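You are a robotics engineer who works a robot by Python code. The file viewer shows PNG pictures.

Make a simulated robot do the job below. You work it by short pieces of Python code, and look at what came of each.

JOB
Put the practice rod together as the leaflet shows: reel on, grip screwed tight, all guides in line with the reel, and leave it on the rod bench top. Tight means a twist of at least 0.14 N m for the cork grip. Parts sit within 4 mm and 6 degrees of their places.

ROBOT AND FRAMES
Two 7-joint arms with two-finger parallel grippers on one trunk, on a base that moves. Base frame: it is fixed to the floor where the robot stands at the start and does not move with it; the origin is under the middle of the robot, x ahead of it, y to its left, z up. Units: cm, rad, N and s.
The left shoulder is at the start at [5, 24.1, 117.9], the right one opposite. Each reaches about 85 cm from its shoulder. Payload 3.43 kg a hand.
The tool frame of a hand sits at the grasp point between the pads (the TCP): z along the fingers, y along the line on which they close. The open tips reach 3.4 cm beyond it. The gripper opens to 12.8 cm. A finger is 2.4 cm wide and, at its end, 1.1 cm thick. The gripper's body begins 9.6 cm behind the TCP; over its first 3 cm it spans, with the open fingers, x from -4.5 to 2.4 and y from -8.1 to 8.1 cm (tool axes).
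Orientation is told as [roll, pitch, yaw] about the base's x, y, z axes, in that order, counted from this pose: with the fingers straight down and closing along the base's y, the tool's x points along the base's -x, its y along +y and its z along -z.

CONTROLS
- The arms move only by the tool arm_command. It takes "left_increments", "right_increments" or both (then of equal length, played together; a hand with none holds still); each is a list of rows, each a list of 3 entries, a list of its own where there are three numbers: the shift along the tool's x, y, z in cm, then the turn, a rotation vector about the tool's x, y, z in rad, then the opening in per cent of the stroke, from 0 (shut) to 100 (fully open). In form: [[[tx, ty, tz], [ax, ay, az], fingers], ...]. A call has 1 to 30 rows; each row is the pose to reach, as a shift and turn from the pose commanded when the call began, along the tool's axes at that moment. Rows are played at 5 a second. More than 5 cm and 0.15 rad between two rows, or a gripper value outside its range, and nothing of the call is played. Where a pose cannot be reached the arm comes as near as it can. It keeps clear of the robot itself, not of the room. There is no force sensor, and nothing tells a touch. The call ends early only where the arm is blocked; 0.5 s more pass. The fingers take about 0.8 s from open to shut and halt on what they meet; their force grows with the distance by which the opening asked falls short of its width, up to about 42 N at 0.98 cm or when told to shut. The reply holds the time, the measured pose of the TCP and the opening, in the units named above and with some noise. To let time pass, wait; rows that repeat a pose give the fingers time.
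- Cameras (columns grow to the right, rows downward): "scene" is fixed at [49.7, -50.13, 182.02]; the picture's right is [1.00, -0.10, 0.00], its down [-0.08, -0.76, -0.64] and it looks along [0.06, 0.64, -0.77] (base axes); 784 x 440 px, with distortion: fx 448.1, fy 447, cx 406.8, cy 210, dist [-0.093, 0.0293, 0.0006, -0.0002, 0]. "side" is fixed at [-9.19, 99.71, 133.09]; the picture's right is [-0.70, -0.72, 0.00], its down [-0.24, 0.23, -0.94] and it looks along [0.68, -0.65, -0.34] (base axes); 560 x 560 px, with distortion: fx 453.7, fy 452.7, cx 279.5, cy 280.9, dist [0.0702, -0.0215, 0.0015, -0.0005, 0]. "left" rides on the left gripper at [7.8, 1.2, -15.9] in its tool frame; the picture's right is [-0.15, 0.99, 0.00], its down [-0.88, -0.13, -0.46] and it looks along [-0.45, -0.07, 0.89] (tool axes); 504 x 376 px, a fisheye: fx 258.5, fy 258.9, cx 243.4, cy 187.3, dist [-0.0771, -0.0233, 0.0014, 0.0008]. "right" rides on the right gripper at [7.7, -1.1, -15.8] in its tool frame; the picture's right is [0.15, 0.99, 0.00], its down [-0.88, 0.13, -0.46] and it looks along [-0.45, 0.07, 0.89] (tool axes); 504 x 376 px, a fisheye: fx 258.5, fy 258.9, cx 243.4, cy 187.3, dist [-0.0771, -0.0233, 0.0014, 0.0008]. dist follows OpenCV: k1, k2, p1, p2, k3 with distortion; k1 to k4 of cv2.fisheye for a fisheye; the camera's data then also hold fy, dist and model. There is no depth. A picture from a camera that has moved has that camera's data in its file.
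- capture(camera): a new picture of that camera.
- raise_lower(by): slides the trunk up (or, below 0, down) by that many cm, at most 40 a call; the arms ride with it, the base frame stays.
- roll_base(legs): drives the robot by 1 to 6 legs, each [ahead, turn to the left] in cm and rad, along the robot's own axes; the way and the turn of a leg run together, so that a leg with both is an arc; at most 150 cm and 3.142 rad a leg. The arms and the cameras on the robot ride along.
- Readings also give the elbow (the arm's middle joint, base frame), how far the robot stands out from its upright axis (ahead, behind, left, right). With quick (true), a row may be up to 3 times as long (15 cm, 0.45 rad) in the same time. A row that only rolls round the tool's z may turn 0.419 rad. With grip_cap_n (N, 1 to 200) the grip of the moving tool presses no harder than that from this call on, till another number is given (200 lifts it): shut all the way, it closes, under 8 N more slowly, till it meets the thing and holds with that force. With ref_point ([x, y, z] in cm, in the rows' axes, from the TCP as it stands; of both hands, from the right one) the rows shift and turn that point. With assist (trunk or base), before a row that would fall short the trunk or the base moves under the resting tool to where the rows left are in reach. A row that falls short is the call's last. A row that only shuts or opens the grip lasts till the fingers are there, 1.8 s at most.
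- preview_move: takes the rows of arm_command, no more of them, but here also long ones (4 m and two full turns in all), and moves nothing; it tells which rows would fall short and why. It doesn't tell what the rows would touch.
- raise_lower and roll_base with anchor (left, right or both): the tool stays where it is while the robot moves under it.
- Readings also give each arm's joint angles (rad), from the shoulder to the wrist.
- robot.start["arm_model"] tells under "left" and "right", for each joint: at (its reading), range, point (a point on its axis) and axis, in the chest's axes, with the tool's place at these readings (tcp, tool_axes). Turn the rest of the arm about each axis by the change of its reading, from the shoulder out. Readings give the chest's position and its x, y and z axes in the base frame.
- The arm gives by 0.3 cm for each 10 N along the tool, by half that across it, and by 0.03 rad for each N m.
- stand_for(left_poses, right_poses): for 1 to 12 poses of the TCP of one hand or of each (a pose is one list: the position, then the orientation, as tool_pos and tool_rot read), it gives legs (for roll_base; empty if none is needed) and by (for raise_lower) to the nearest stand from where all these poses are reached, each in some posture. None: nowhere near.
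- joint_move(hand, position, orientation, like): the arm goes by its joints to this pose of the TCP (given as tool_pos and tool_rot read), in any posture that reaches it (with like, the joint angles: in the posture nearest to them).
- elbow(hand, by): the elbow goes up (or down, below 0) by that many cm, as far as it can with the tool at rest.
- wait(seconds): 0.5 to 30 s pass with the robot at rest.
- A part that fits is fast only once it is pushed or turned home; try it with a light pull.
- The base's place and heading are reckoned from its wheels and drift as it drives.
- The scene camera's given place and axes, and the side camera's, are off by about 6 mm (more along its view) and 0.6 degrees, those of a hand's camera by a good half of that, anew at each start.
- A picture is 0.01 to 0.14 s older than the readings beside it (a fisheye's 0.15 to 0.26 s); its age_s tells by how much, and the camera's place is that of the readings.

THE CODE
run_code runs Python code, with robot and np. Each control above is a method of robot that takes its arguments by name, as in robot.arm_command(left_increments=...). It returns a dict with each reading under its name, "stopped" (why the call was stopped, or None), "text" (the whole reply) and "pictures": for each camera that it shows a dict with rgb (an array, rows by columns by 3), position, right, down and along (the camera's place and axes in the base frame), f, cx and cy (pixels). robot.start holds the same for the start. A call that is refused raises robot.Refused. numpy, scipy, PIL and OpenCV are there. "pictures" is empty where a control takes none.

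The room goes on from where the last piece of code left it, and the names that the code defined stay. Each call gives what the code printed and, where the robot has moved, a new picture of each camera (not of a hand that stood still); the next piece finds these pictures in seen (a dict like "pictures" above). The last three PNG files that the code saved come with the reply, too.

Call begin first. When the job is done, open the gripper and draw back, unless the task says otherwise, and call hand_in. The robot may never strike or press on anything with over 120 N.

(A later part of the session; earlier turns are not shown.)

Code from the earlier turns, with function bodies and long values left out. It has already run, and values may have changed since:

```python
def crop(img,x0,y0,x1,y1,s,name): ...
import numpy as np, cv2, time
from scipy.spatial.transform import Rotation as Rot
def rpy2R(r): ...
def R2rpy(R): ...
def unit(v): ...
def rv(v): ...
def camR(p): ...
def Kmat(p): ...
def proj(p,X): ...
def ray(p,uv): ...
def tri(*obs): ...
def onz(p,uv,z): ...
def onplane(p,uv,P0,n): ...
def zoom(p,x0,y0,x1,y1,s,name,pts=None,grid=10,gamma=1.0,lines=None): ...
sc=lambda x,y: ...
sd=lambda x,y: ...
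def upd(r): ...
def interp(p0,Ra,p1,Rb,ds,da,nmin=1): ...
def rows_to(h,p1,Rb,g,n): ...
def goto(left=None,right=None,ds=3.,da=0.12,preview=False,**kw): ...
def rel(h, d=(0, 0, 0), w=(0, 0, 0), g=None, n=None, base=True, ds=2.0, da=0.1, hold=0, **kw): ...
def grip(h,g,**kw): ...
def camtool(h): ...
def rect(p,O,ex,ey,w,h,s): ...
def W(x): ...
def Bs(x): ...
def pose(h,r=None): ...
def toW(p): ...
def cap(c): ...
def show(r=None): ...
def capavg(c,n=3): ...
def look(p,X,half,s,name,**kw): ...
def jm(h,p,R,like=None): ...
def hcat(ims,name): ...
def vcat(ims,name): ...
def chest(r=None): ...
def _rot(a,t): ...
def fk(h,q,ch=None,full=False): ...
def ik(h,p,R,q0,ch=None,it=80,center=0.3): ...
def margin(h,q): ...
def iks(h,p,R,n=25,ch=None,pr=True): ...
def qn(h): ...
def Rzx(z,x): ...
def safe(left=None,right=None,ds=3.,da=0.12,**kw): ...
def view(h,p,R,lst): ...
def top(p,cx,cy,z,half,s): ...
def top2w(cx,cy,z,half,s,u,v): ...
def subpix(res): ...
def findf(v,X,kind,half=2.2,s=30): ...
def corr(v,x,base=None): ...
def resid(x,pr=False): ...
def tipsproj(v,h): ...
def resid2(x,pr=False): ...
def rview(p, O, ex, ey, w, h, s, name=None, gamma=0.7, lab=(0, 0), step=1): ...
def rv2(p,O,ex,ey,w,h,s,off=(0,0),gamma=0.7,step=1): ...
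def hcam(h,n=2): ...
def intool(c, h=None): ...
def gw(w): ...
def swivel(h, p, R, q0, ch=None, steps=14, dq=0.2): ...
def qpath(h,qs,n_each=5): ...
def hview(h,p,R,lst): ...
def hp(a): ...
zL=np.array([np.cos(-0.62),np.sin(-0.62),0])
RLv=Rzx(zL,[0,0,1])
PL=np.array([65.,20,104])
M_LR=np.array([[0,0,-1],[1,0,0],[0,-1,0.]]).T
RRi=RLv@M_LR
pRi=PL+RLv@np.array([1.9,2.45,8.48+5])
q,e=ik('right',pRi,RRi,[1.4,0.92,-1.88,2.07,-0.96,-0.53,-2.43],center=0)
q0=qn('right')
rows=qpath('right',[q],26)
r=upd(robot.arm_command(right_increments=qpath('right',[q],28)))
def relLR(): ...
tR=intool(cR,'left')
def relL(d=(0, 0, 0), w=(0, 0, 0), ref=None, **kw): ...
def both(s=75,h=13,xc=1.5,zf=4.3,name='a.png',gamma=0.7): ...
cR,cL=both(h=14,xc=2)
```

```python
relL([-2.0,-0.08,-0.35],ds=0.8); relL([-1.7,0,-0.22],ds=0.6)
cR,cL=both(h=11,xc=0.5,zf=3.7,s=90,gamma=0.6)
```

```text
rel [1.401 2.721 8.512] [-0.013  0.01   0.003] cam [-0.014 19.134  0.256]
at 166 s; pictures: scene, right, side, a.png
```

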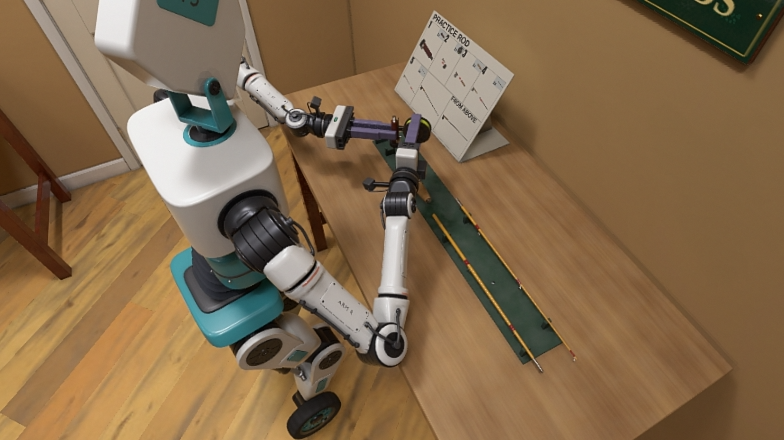

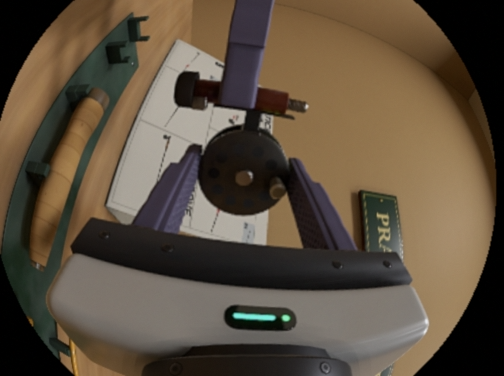

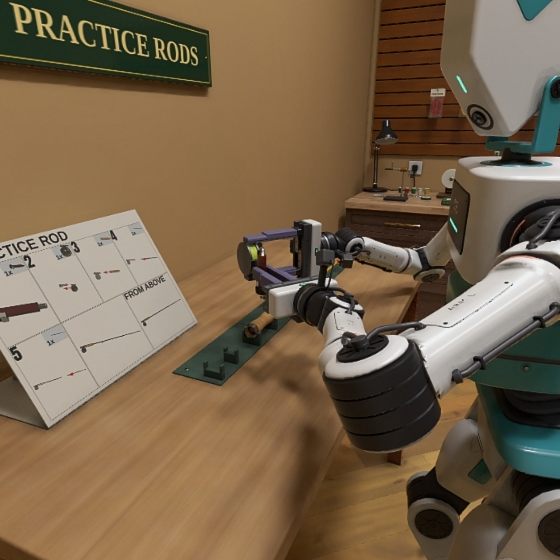

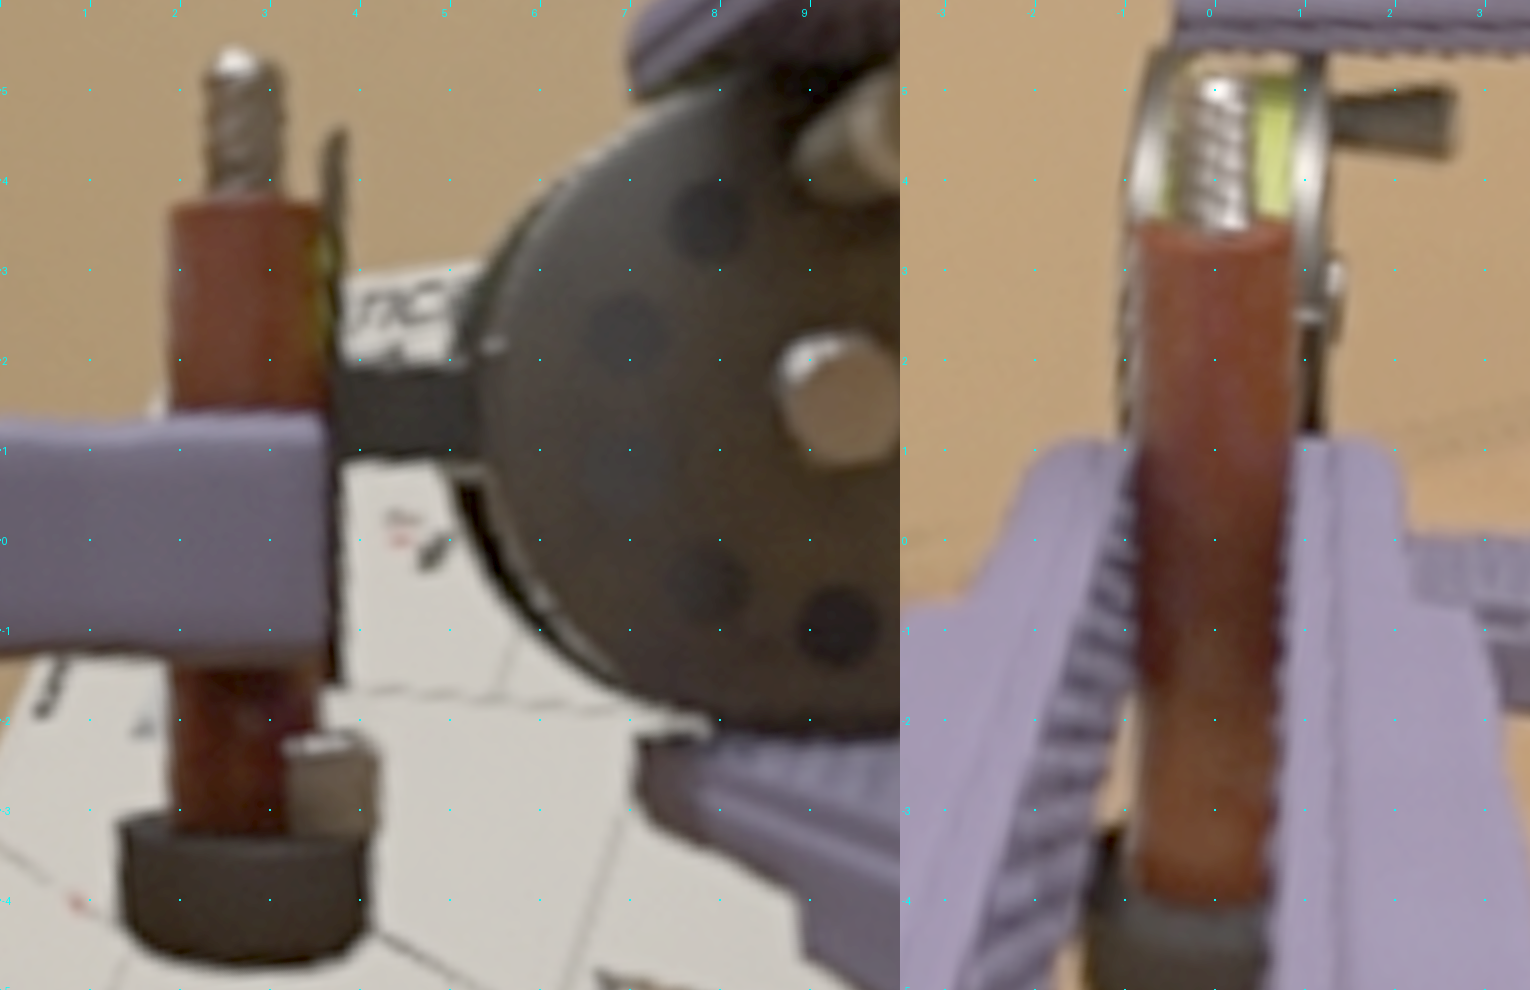

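```python
def seatview(c,s=90): return rview(intool(c),[5,0,2.5],[-1,0,0],[0,1,0],6,12,s,gamma=0.6)
V_a=cR
relL([-0.9,0,0],ds=0.3); upd(robot.wait(seconds=0.5)); V_b=hcam('right'); print(relLR()); show()
hcat([seatview(V_a),seatview(V_b)],'a.png')
```

```text
(array([0.667, 2.601, 8.558]), array([-0.009,  0.012,  0.006]))
t 167.7 stopped None chest [ 17.907  10.092 117.55 ]
  left [ 64.87  20.3  103.8 ] [-2.813  1.569 -0.284] w 1.62 q [ 1.24  0.86 -1.73  2.22 -0.7  -0.63 -1.24] elb [ 34.  61. 110.]
  right [ 70.38  13.25 104.48] [ 1.577 -0.014 -0.622] w 7.13 q [ 0.32  0.71 -0.55  2.15 -2.53  0.36 -1.37] elb [ 41. -29.  95.]
at 168 s; pictures: scene, right, left, side, a.png
```

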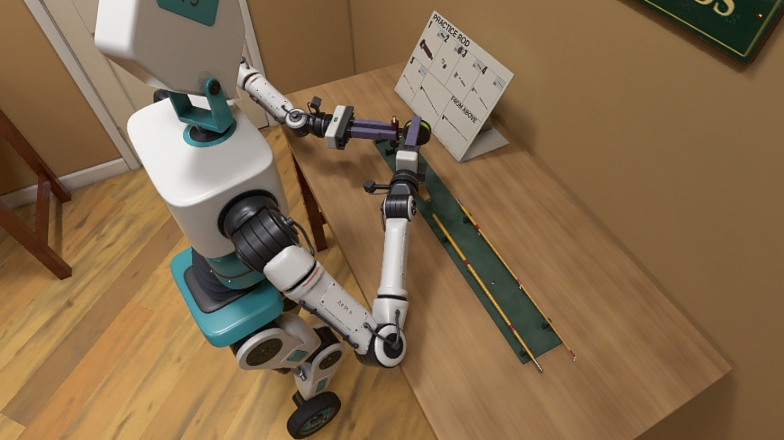

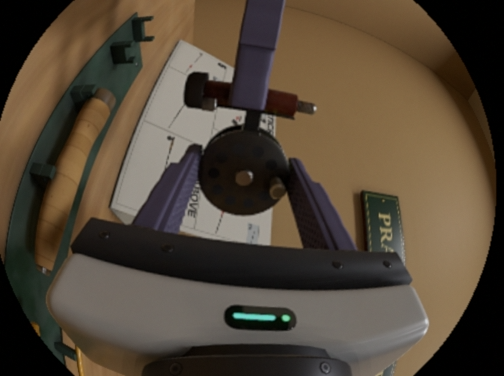

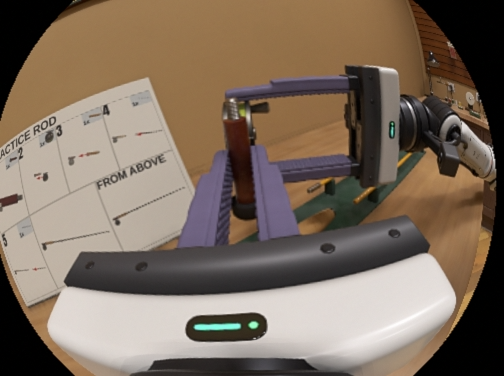

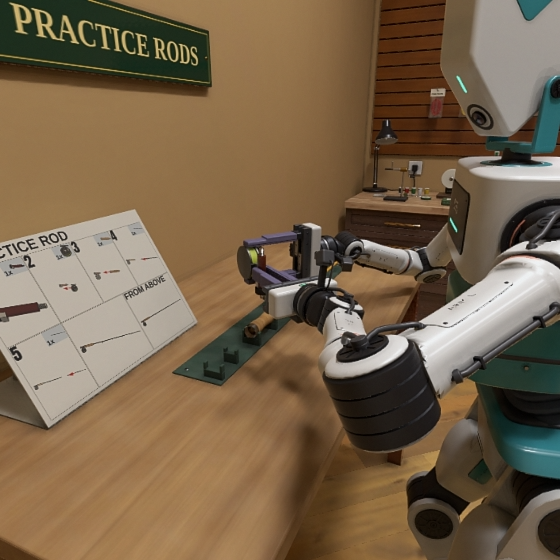

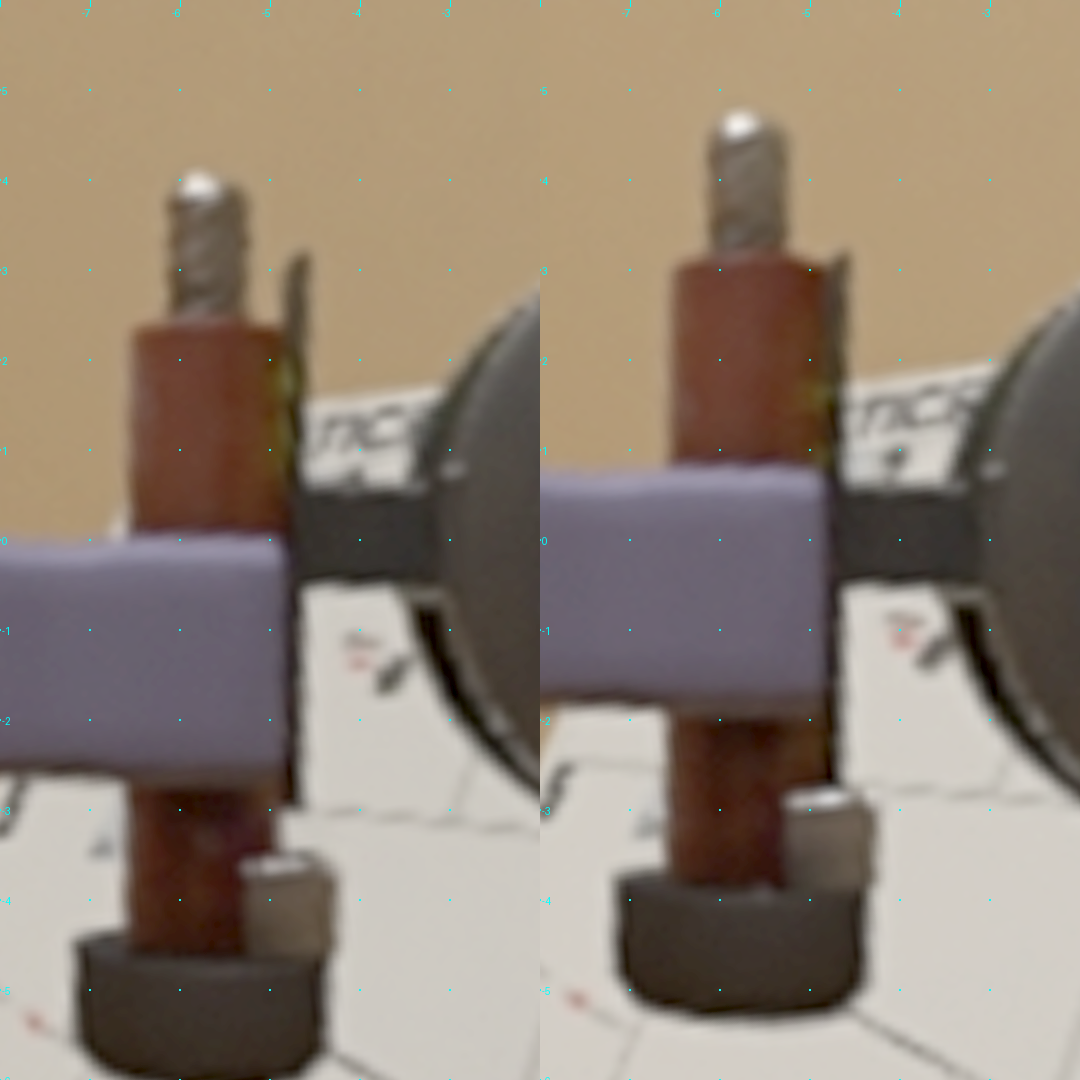

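```python
relL([1.2,0,0],ds=0.4); show()
p,R=pose('right')
o=swivel('right',p,R,qn('right'),steps=9,dq=0.3)
```

```text
t 168.5 stopped None chest [ 17.898  10.096 117.55 ]
  left [ 64.76  20.11 103.95] [-2.947  1.561 -0.419] w 1.62 q [ 1.24  0.86 -1.73  2.22 -0.7  -0.63 -1.24] elb [ 34.  61. 110.]
  right [ 70.23  13.29 105.4 ] [ 1.571 -0.016 -0.624] w 7.13 q [ 0.34  0.71 -0.54  2.17 -2.53  0.4  -1.36] elb [ 41. -30.  95.]
[ 0.21 -0.57  0.33  2.17 -2.36  1.42 -2.64] m -0.17 [32.  5. 92.]
[ 0.16 -0.4   0.21  2.17 -2.3   1.29 -2.51] m 0.00 [32.  0. 89.]
[ 0.13 -0.21  0.09  2.17 -2.25  1.14 -2.38] m 0.19 [32. -5. 88.]
[ 0.12 -0.02 -0.02  2.17 -2.22  0.99 -2.24] m 0.34 [ 33. -11.  87.]
[ 0.13  0.16 -0.12  2.17 -2.22  0.84 -2.1 ] m 0.34 [ 35. -16.  87.]
[ 0.17  0.33 -0.23  2.17 -2.24  0.69 -1.94] m 0.34 [ 36. -21.  89.]
[ 0.21  0.48 -0.33  2.17 -2.31  0.57 -1.76] m 0.34 [ 38. -25.  91.]
[ 0.27  0.61 -0.44  2.17 -2.41  0.47 -1.57] m 0.34 [ 40. -27.  93.]
[ 0.34  0.7  -0.54  2.17 -2.54  0.4  -1.36] m 0.32 [ 41. -29.  95.]
[ 0.4   0.78 -0.63  2.17 -2.69  0.36 -1.15] m 0.17 [ 42. -31.  97.]
[ 0.47  0.83 -0.72  2.17 -2.86  0.33 -0.94] m 0.01 [ 43. -32.  99.]
[ 0.54  0.88 -0.82  2.17 -3.02  0.32 -0.72] m -0.16 [ 44. -33. 100.]
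[ 0.62  0.92 -0.91  2.17 -3.19  0.31 -0.51] m -0.33 [ 45. -33. 102.]
[ 0.71  0.96 -1.02  2.17 -3.36  0.32 -0.31] m -0.49 [ 45. -34. 104.]
[ 0.81  0.99 -1.14  2.17 -3.51  0.34 -0.11] m -0.65 [ 46. -34. 105.]
[ 0.93  1.01 -1.28  2.17 -3.65  0.37  0.08] m -0.79 [ 47. -34. 107.]
[ 1.07  1.03 -1.44  2.17 -3.77  0.41  0.25] m -0.90 [ 48. -34. 109.]
at 169 s; pictures: scene, right, left, side
```

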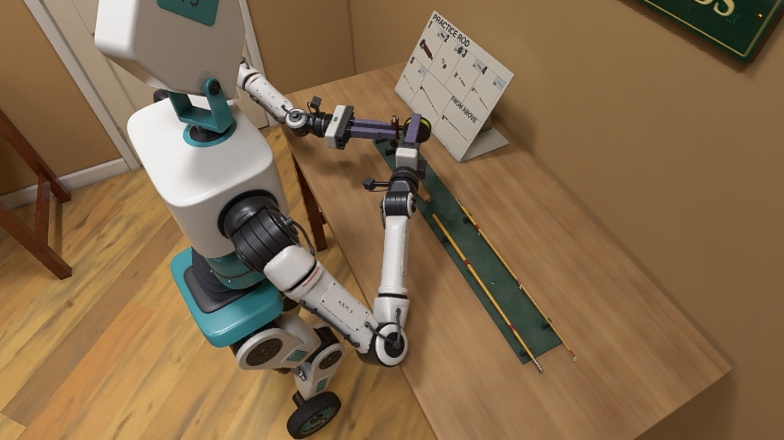

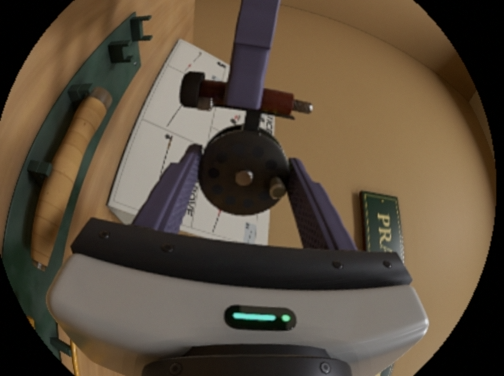

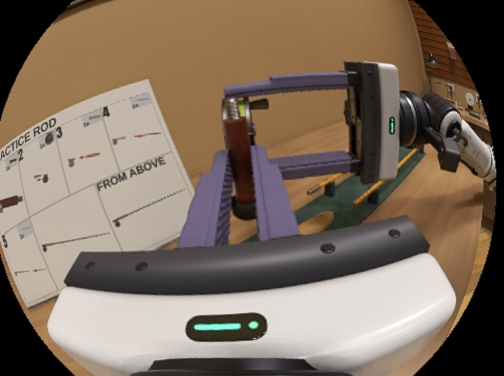

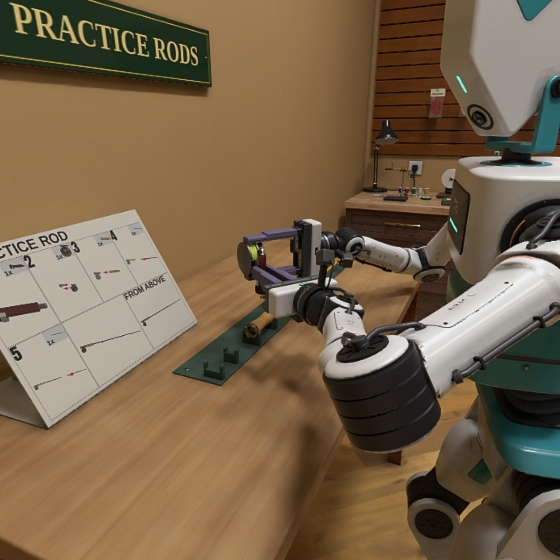

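```python
r=upd(robot.raise_lower(by=4)); show(); print(r['trunk travel left (down, up)'])
cR,cL=both(h=11,xc=0.5,zf=3.7,s=90,gamma=0.6)
```

```text
t 169.6 stopped None chest [ 18.035  10.117 121.48 ]
  left [ 64.78  20.2  107.65] [-3.072  1.562 -0.547] w 1.62 q [ 1.25  0.86 -1.74  2.22 -0.71 -0.63 -1.23] elb [ 34.  61. 114.]
  right [ 70.29  13.16 109.54] [ 1.573 -0.016 -0.624] w 7.13 q [ 0.35  0.72 -0.55  2.17 -2.54  0.39 -1.34] elb [ 41. -30.  99.]
[-38.6, 1.5]
rel [1.498 2.675 8.355] [-0.011  0.008  0.001] cam [ 0.184 19.133  0.297]
at 170 s; pictures: scene, right, left, side, a.png
```

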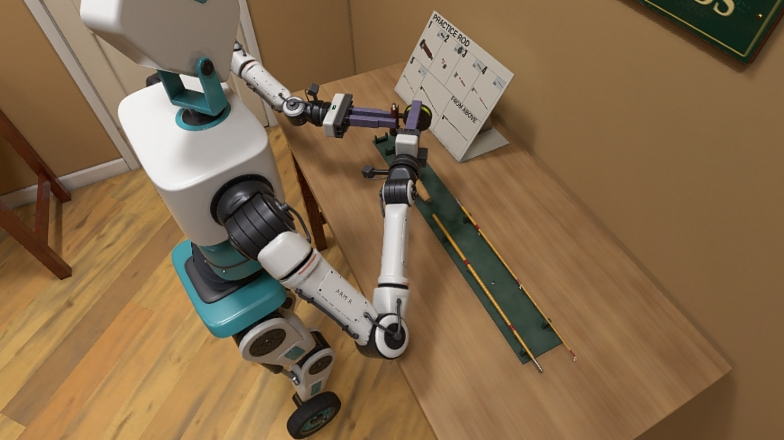

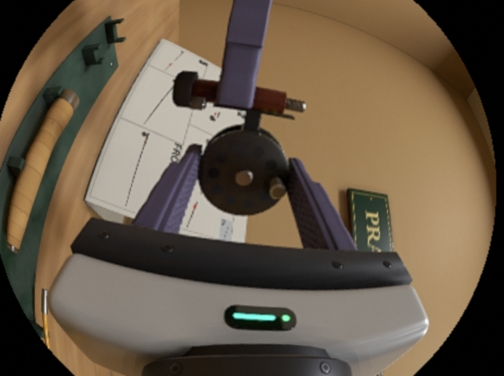

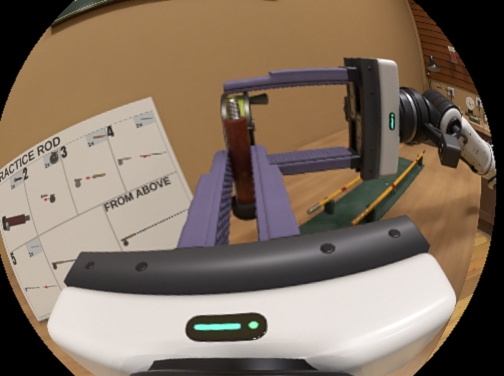

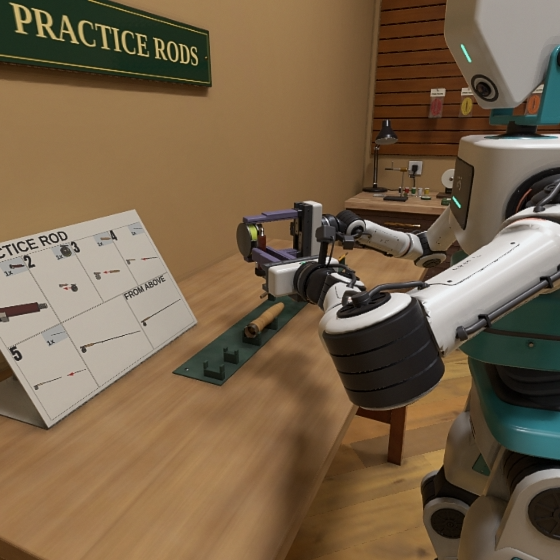

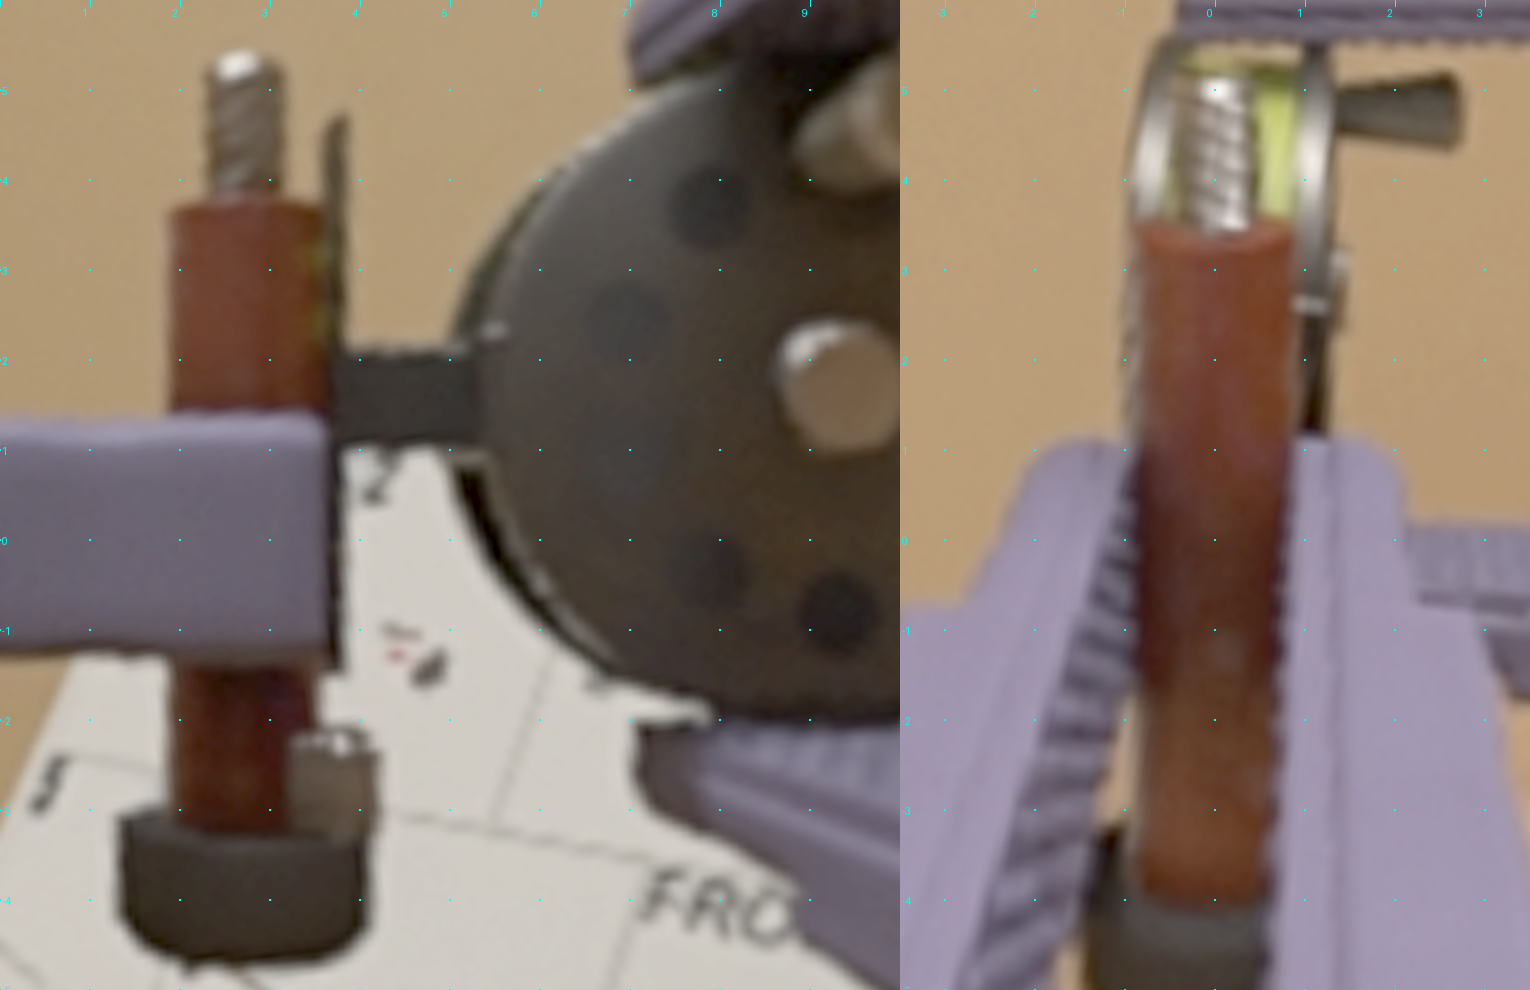

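```python
def patch(c,O,ex,ey,w,h,s=40):
    ex=np.array(ex,float);ey=np.array(ey,float)
    return rect(c,np.array(O,float)-ex*w/2-ey*h/2,ex,ey,w,h,s).astype(np.float32)
def track(c0,c1,O,ex,ey,w,h,rng=2.5,s=40,rngx=0.6):
    T=patch(c0,O,ex,ey,w,h,s); I=patch(c1,O,ex,ey,w+2*rngx,h+2*rng,s)
    x,y,m=subpix(cv2.matchTemplate(I,T,cv2.TM_CCOEFF_NORMED))
    return np.round([x/s-rngx,rng-y/s,m],3)
V0=cR; tot=0; ims=[seatview(V0,70)]
for d in (0.6,0.4,0.4,0.3):
    rel('left',[d,0,0],base=False,ds=0.2); tot+=d; upd(robot.wait(seconds=0.5)); V=hcam('right')
    tr=track(intool(V0),intool(V),[6.0,2.9,2.5],[-1,0,0],[0,1,0],1.6,2.6); print(round(tot,2),tr,*relLR())
    ims.append(seatview(V,70))
    if tot-tr[1]>0.4: break
hcat([i.crop((50,0,350,840)) for i in ims],'a.png')
```

```text
0.6 [-0.004  0.43   0.994] [1.047 2.621 8.351] [-0.003  0.007  0.002]
1.0 [-0.008  0.847  0.987] [0.692 2.526 8.556] [-0.005  0.006  0.003]
1.4 [-0.01   1.201  0.987] [0.219 2.55  8.617] [-0.009  0.008  0.007]
1.7 [-0.035  1.601  0.989] [-0.01   2.527  8.533] [-0.011  0.007  0.002]
at 175 s; pictures: scene, left, side, a.png
```

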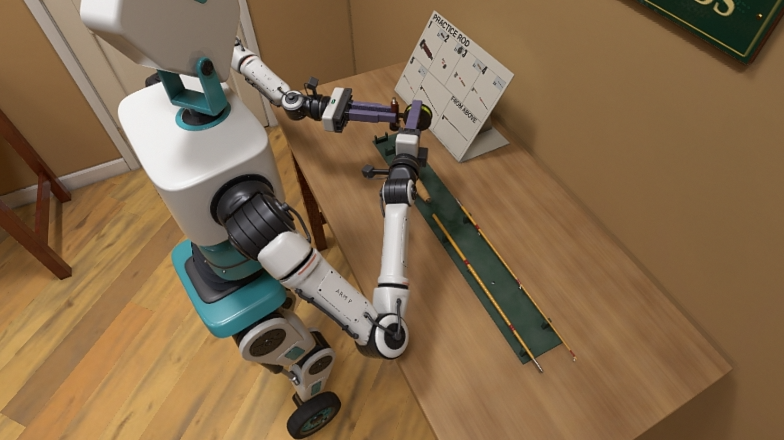

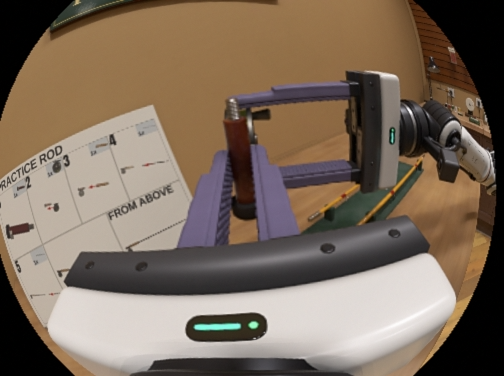

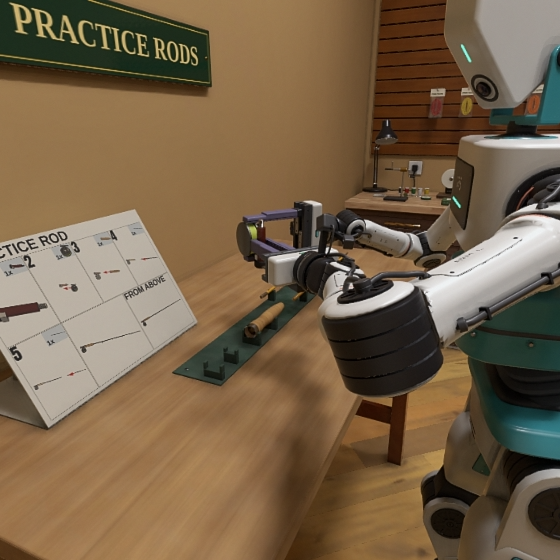

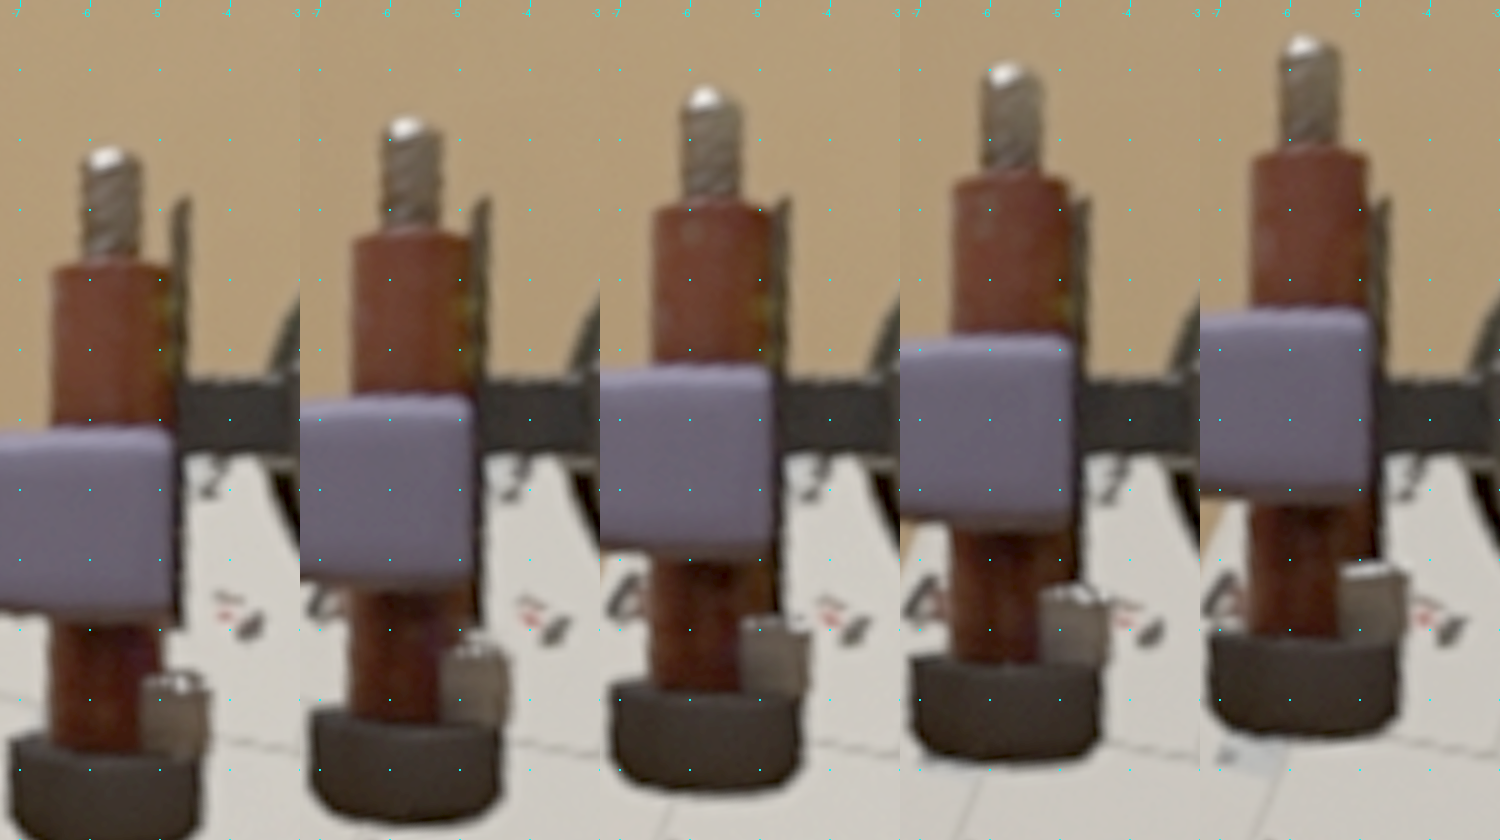

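```python
ims=[]
for d in (0.2,0.2,0.2,0.2):
    rel('left',[d,0,0],base=False,ds=0.2); tot+=d; upd(robot.wait(seconds=0.5)); V=hcam('right')
    tr=track(intool(V0),intool(V),[6.0,2.9,2.5],[-1,0,0],[0,1,0],1.6,2.6,rng=3); print(round(tot,2),tr,*relLR())
    ims.append(seatview(V,70))
    if tot-tr[1]>0.6: break
hcat([i.crop((50,0,350,840)) for i in ims],'a.png')
```

```text
1.9 [-0.037  1.601  0.988] [-0.134  2.566  8.502] [-0.01   0.009  0.   ]
2.1 [-0.039  1.597  0.988] [-0.028  2.723  8.385] [-0.007  0.009  0.002]
2.3 [-0.041  1.598  0.989] [-0.094  2.795  8.496] [-0.008  0.008  0.001]
at 178 s; pictures: scene, right, left, side, a.png
```

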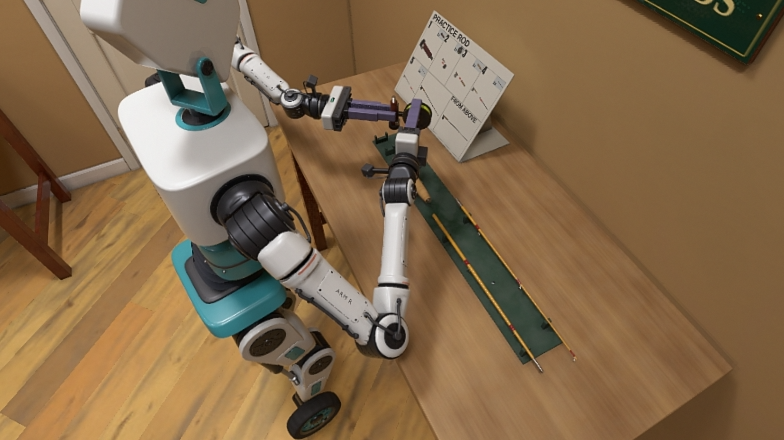

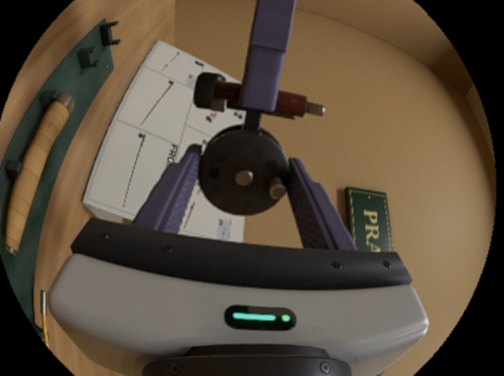

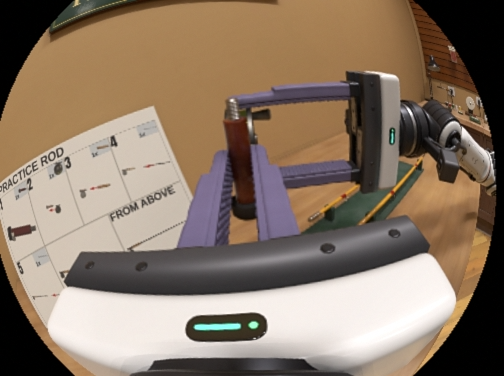

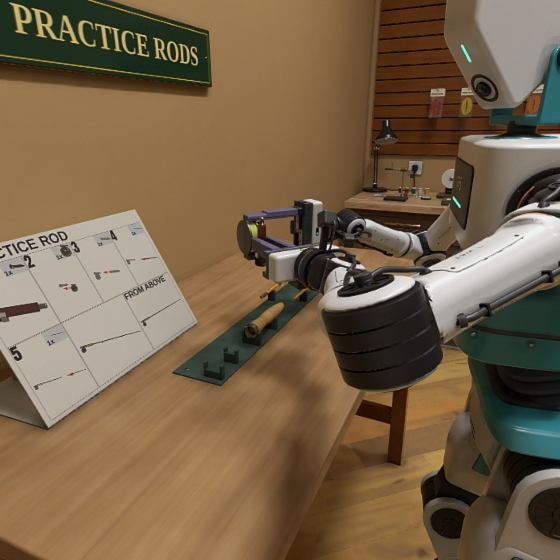

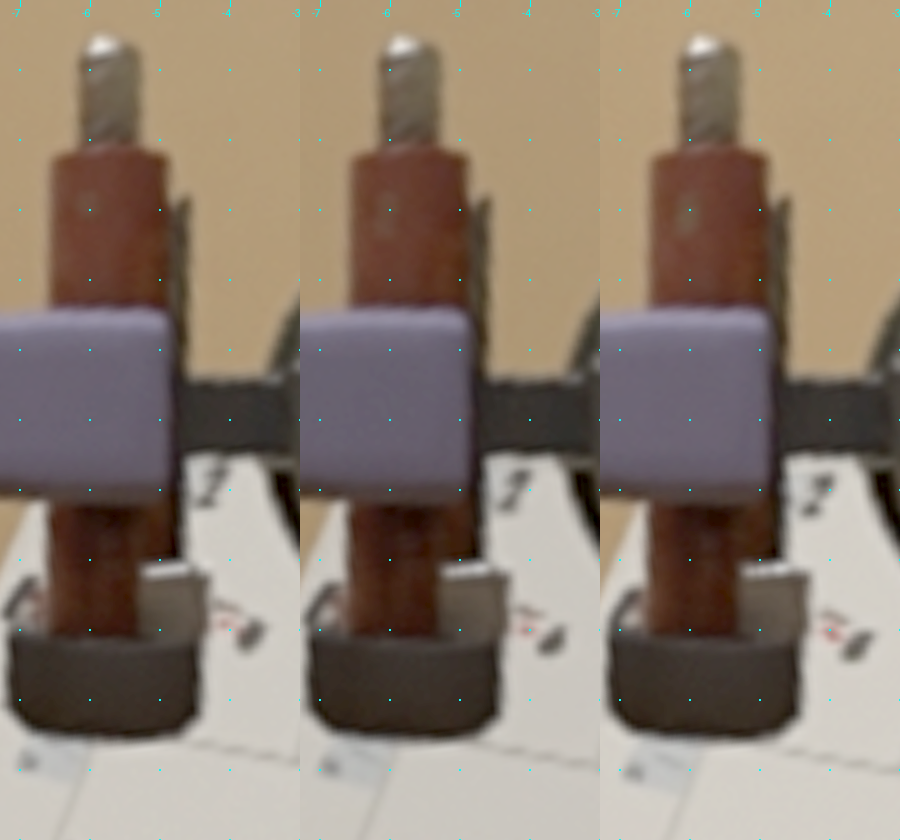

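```python
for d in (-0.6,-0.2,-0.15,-0.15):
    rel('left',[d,0,0],base=False,ds=0.2); tot+=d; upd(robot.wait(seconds=0.5)); V=hcam('right')
    tr=track(intool(V0),intool(V),[6.0,2.9,2.5],[-1,0,0],[0,1,0],1.6,2.6,rng=3); print(round(tot,2),tr,*relLR())
    if tr[1]<1.5: break
```

```text
1.7 [-0.039  1.598  0.988] [-0.12   2.657  8.498] [-0.008  0.009  0.002]
1.5 [-0.038  1.598  0.989] [-0.008  2.642  8.349] [-0.005  0.01  -0.   ]
1.35 [-0.036  1.603  0.989] [-0.101  2.758  8.517] [-0.008  0.008 -0.001]
1.2 [-0.04   1.599  0.988] [0.024 2.705 8.49 ] [-0.008  0.007 -0.001]
at 183 s; pictures: scene, right, left, side
```

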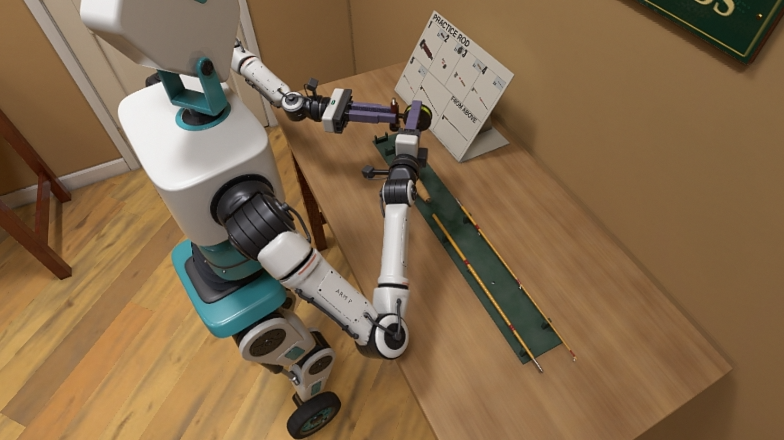

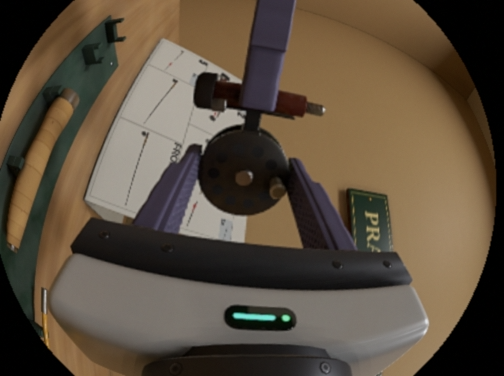

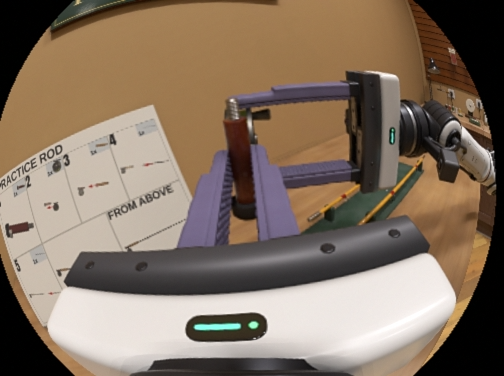

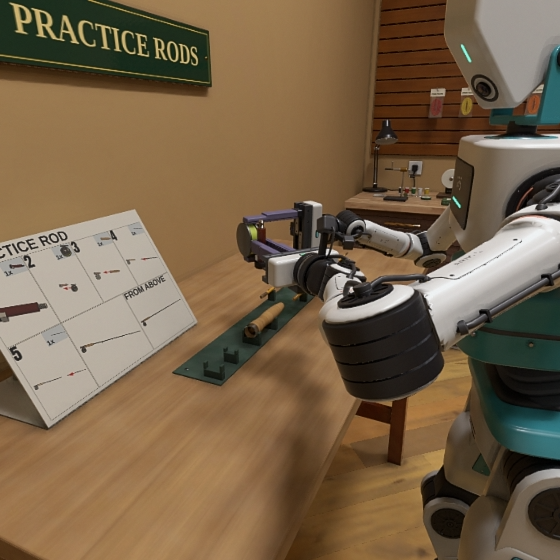

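```python
rel('left',[0.45,0,0],base=False,ds=0.2); upd(robot.wait(seconds=0.5)); Va=hcam('right'); La=hcam('left')
grip('right',gw(8.0)); upd(robot.wait(seconds=1)); Vb=hcam('right'); Lb=hcam('left')
print(track(intool(Va),intool(Vb),[6.0,4.5,2.5],[-1,0,0],[0,1,0],1.6,2.6,rng=1), track(intool(Va),intool(Vb),[0,0,1.1],[-1,0,0],[0,1,0],4,4,rng=1))
hcat([rview(intool(v),[1.5,0,2.5],[-1,0,0],[0,1,0],12,12,60,gamma=0.6) for v in(Va,Vb)],'a.png')
```

```text
right width 8.03
[ 0.158 -0.055  0.994] [ 0.128 -0.092  0.979]
at 186 s; pictures: scene, right, left, side, a.png
```

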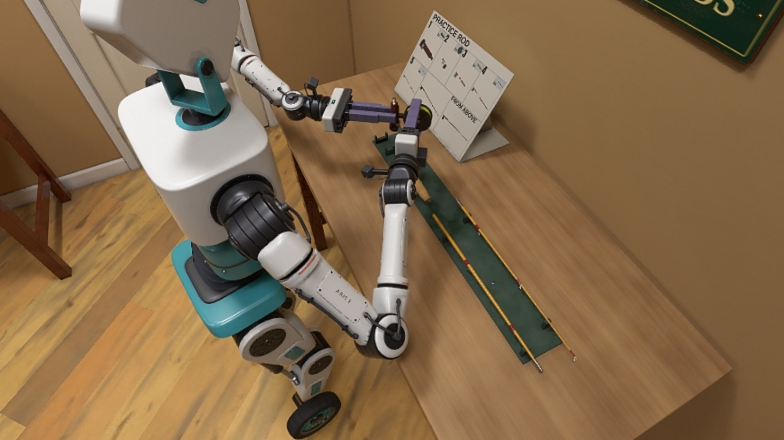

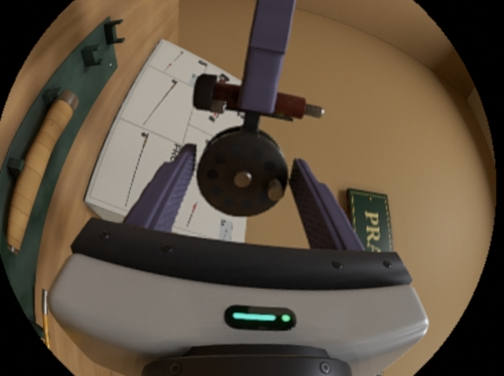

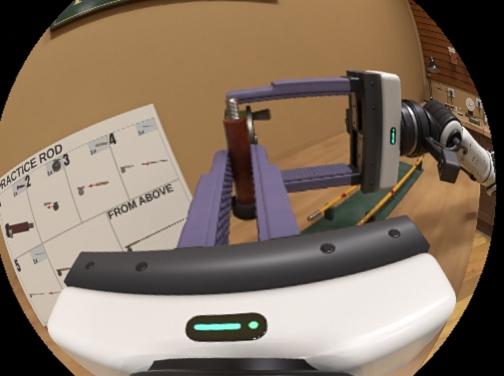

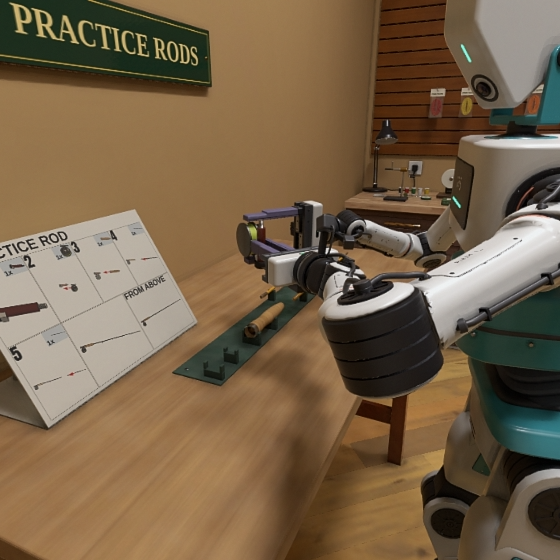

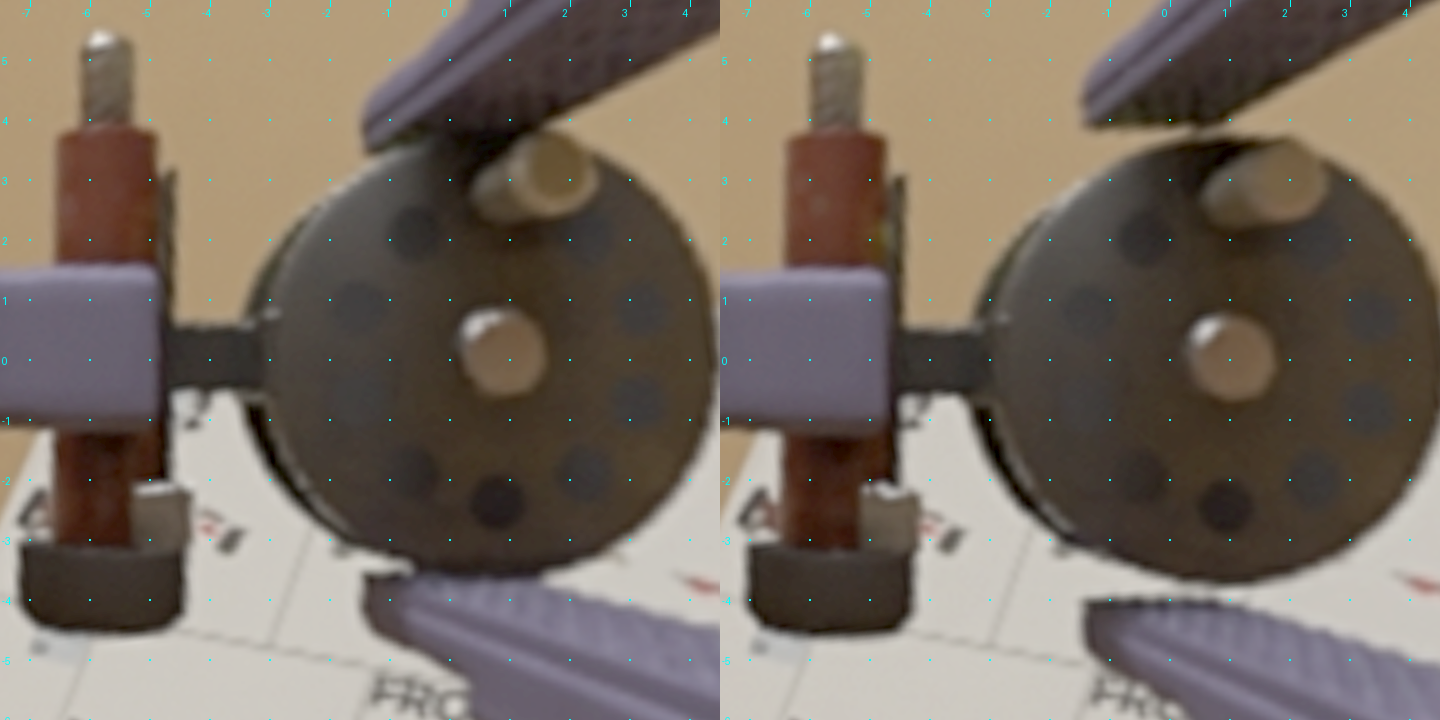

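```python
grip('right',gw(10.5))
relL([0,3,7],ds=1.5); show()
safe(left=([64,40,110],Rzx([0.95,-0.3,0],[0,0,1])))
RRc=Rzx([0,0,-1],[0,1,0])
q,e=ik('right',[69.55,14.4,104],RRc,[1.63,0.11,-1.73,1.22,-1.47,1.44,-0.47],center=0); print(q,e)
q0=qn('right')
for s_ in np.linspace(0,1,6):
    f=fk('right',q0+(q-q0)*s_,full=True); print(f[0].round(1),f[1][:,2].round(2),f[1][:,0].round(2),f[2][3].round(0))
rows=qpath('right',[q],28); print(robot.preview_move(right_increments=rows)['text'])
```

```text
right width 10.52
t 188.8 stopped None chest [ 18.009  10.106 121.48 ]
  left [ 64.93  20.17 109.39] [-2.742  1.57  -0.219] w 1.62 q [ 1.31  0.87 -1.74  2.24 -0.62 -0.63 -1.26] elb [ 34.  61. 115.]
  right [ 74.19   6.64 109.68] [ 1.572 -0.013 -0.624] w 10.52 q [ 0.5   1.03 -0.69  2.06 -2.24  0.11 -1.39] elb [ 42. -36. 107.]
[ 1.771  0.289 -1.669  1.342 -1.375  1.575 -0.326] 7.606069937242879e-06
[ 74.2   6.8 109.7] [0.58 0.81 0.  ] [-0.81  0.58 -0.01] [ 42. -36. 107.]
[ 76.3  11.8 104.7] [ 0.52  0.82 -0.25] [-0.75  0.57  0.34] [ 47. -32. 107.]
[ 75.3  16.8 101.1] [ 0.35  0.79 -0.51] [-0.58  0.61  0.54] [ 52. -27. 109.]
[72.7 19.3 99.2] [ 0.16  0.64 -0.75] [-0.39  0.74  0.54] [ 56. -23. 114.]
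[70.6 18.2 99.8] [ 0.04  0.36 -0.93] [-0.21  0.92  0.34] [ 58. -18. 120.]
[ 69.5  14.4 104. ] [ 0.  0. -1.] [ 0.  1. -0.] [ 58. -13. 127.]
every row is in reach
at 191 s; pictures: scene, right, left, side
```

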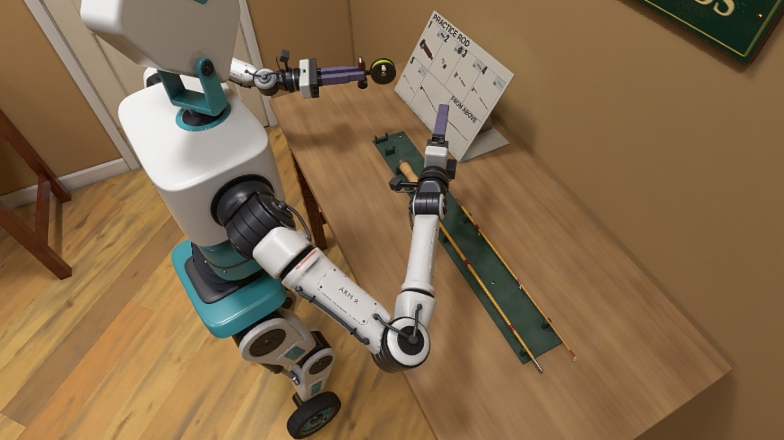

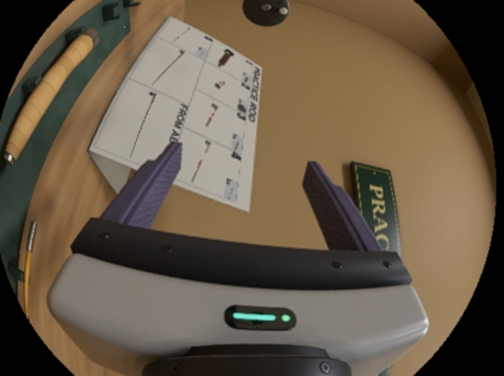

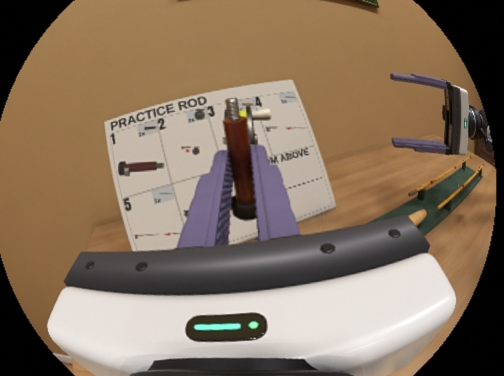

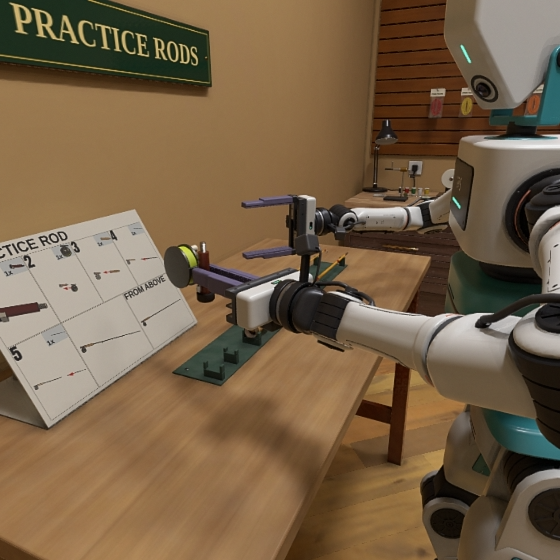

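```python
safe(right=([70,12,108],RRc,gw(6))); show()
safe(right=([69.55,14.4,98.5],RRc)); upd(robot.wait(seconds=0.5)); show()
c=hcam('right'); print(c['tool'][0])
rview(c,[69.5,14,90.5],[0,-1,0],[1,0,0],24,9,60,'a.png')
```

```text
t 194.2 stopped None chest [ 17.932  10.157 121.52 ]
  left [ 64.11  40.03 109.98] [-2.979  1.567 -0.144] w 1.62 q [ 1.23  1.37 -1.66  2.28 -0.84 -0.53 -1.01] elb [ 20.  66. 118.]
  right [ 69.78  12.09 108.13] [ 0.006  0.003 -1.569] w 6.02 q [ 1.48  0.28 -1.1   1.37 -1.76  1.98 -0.35] elb [ 58. -13. 120.]
t 196.0 stopped None chest [ 17.94   10.176 121.48 ]
  left [ 64.12  40.03 109.98] [ 3.07   1.566 -0.377] w 1.62 q [ 1.25  1.36 -1.68  2.28 -0.84 -0.53 -1.  ] elb [ 20.  66. 118.]
  right [69.81 14.32 98.38] [-0.002 -0.001 -1.566] w 6.02 q [ 1.45  0.29 -1.38  1.36 -1.71  1.7  -0.33] elb [ 59. -13. 118.]
[69.686 14.259 98.357]
at 196 s; pictures: scene, right, side, a.png
```

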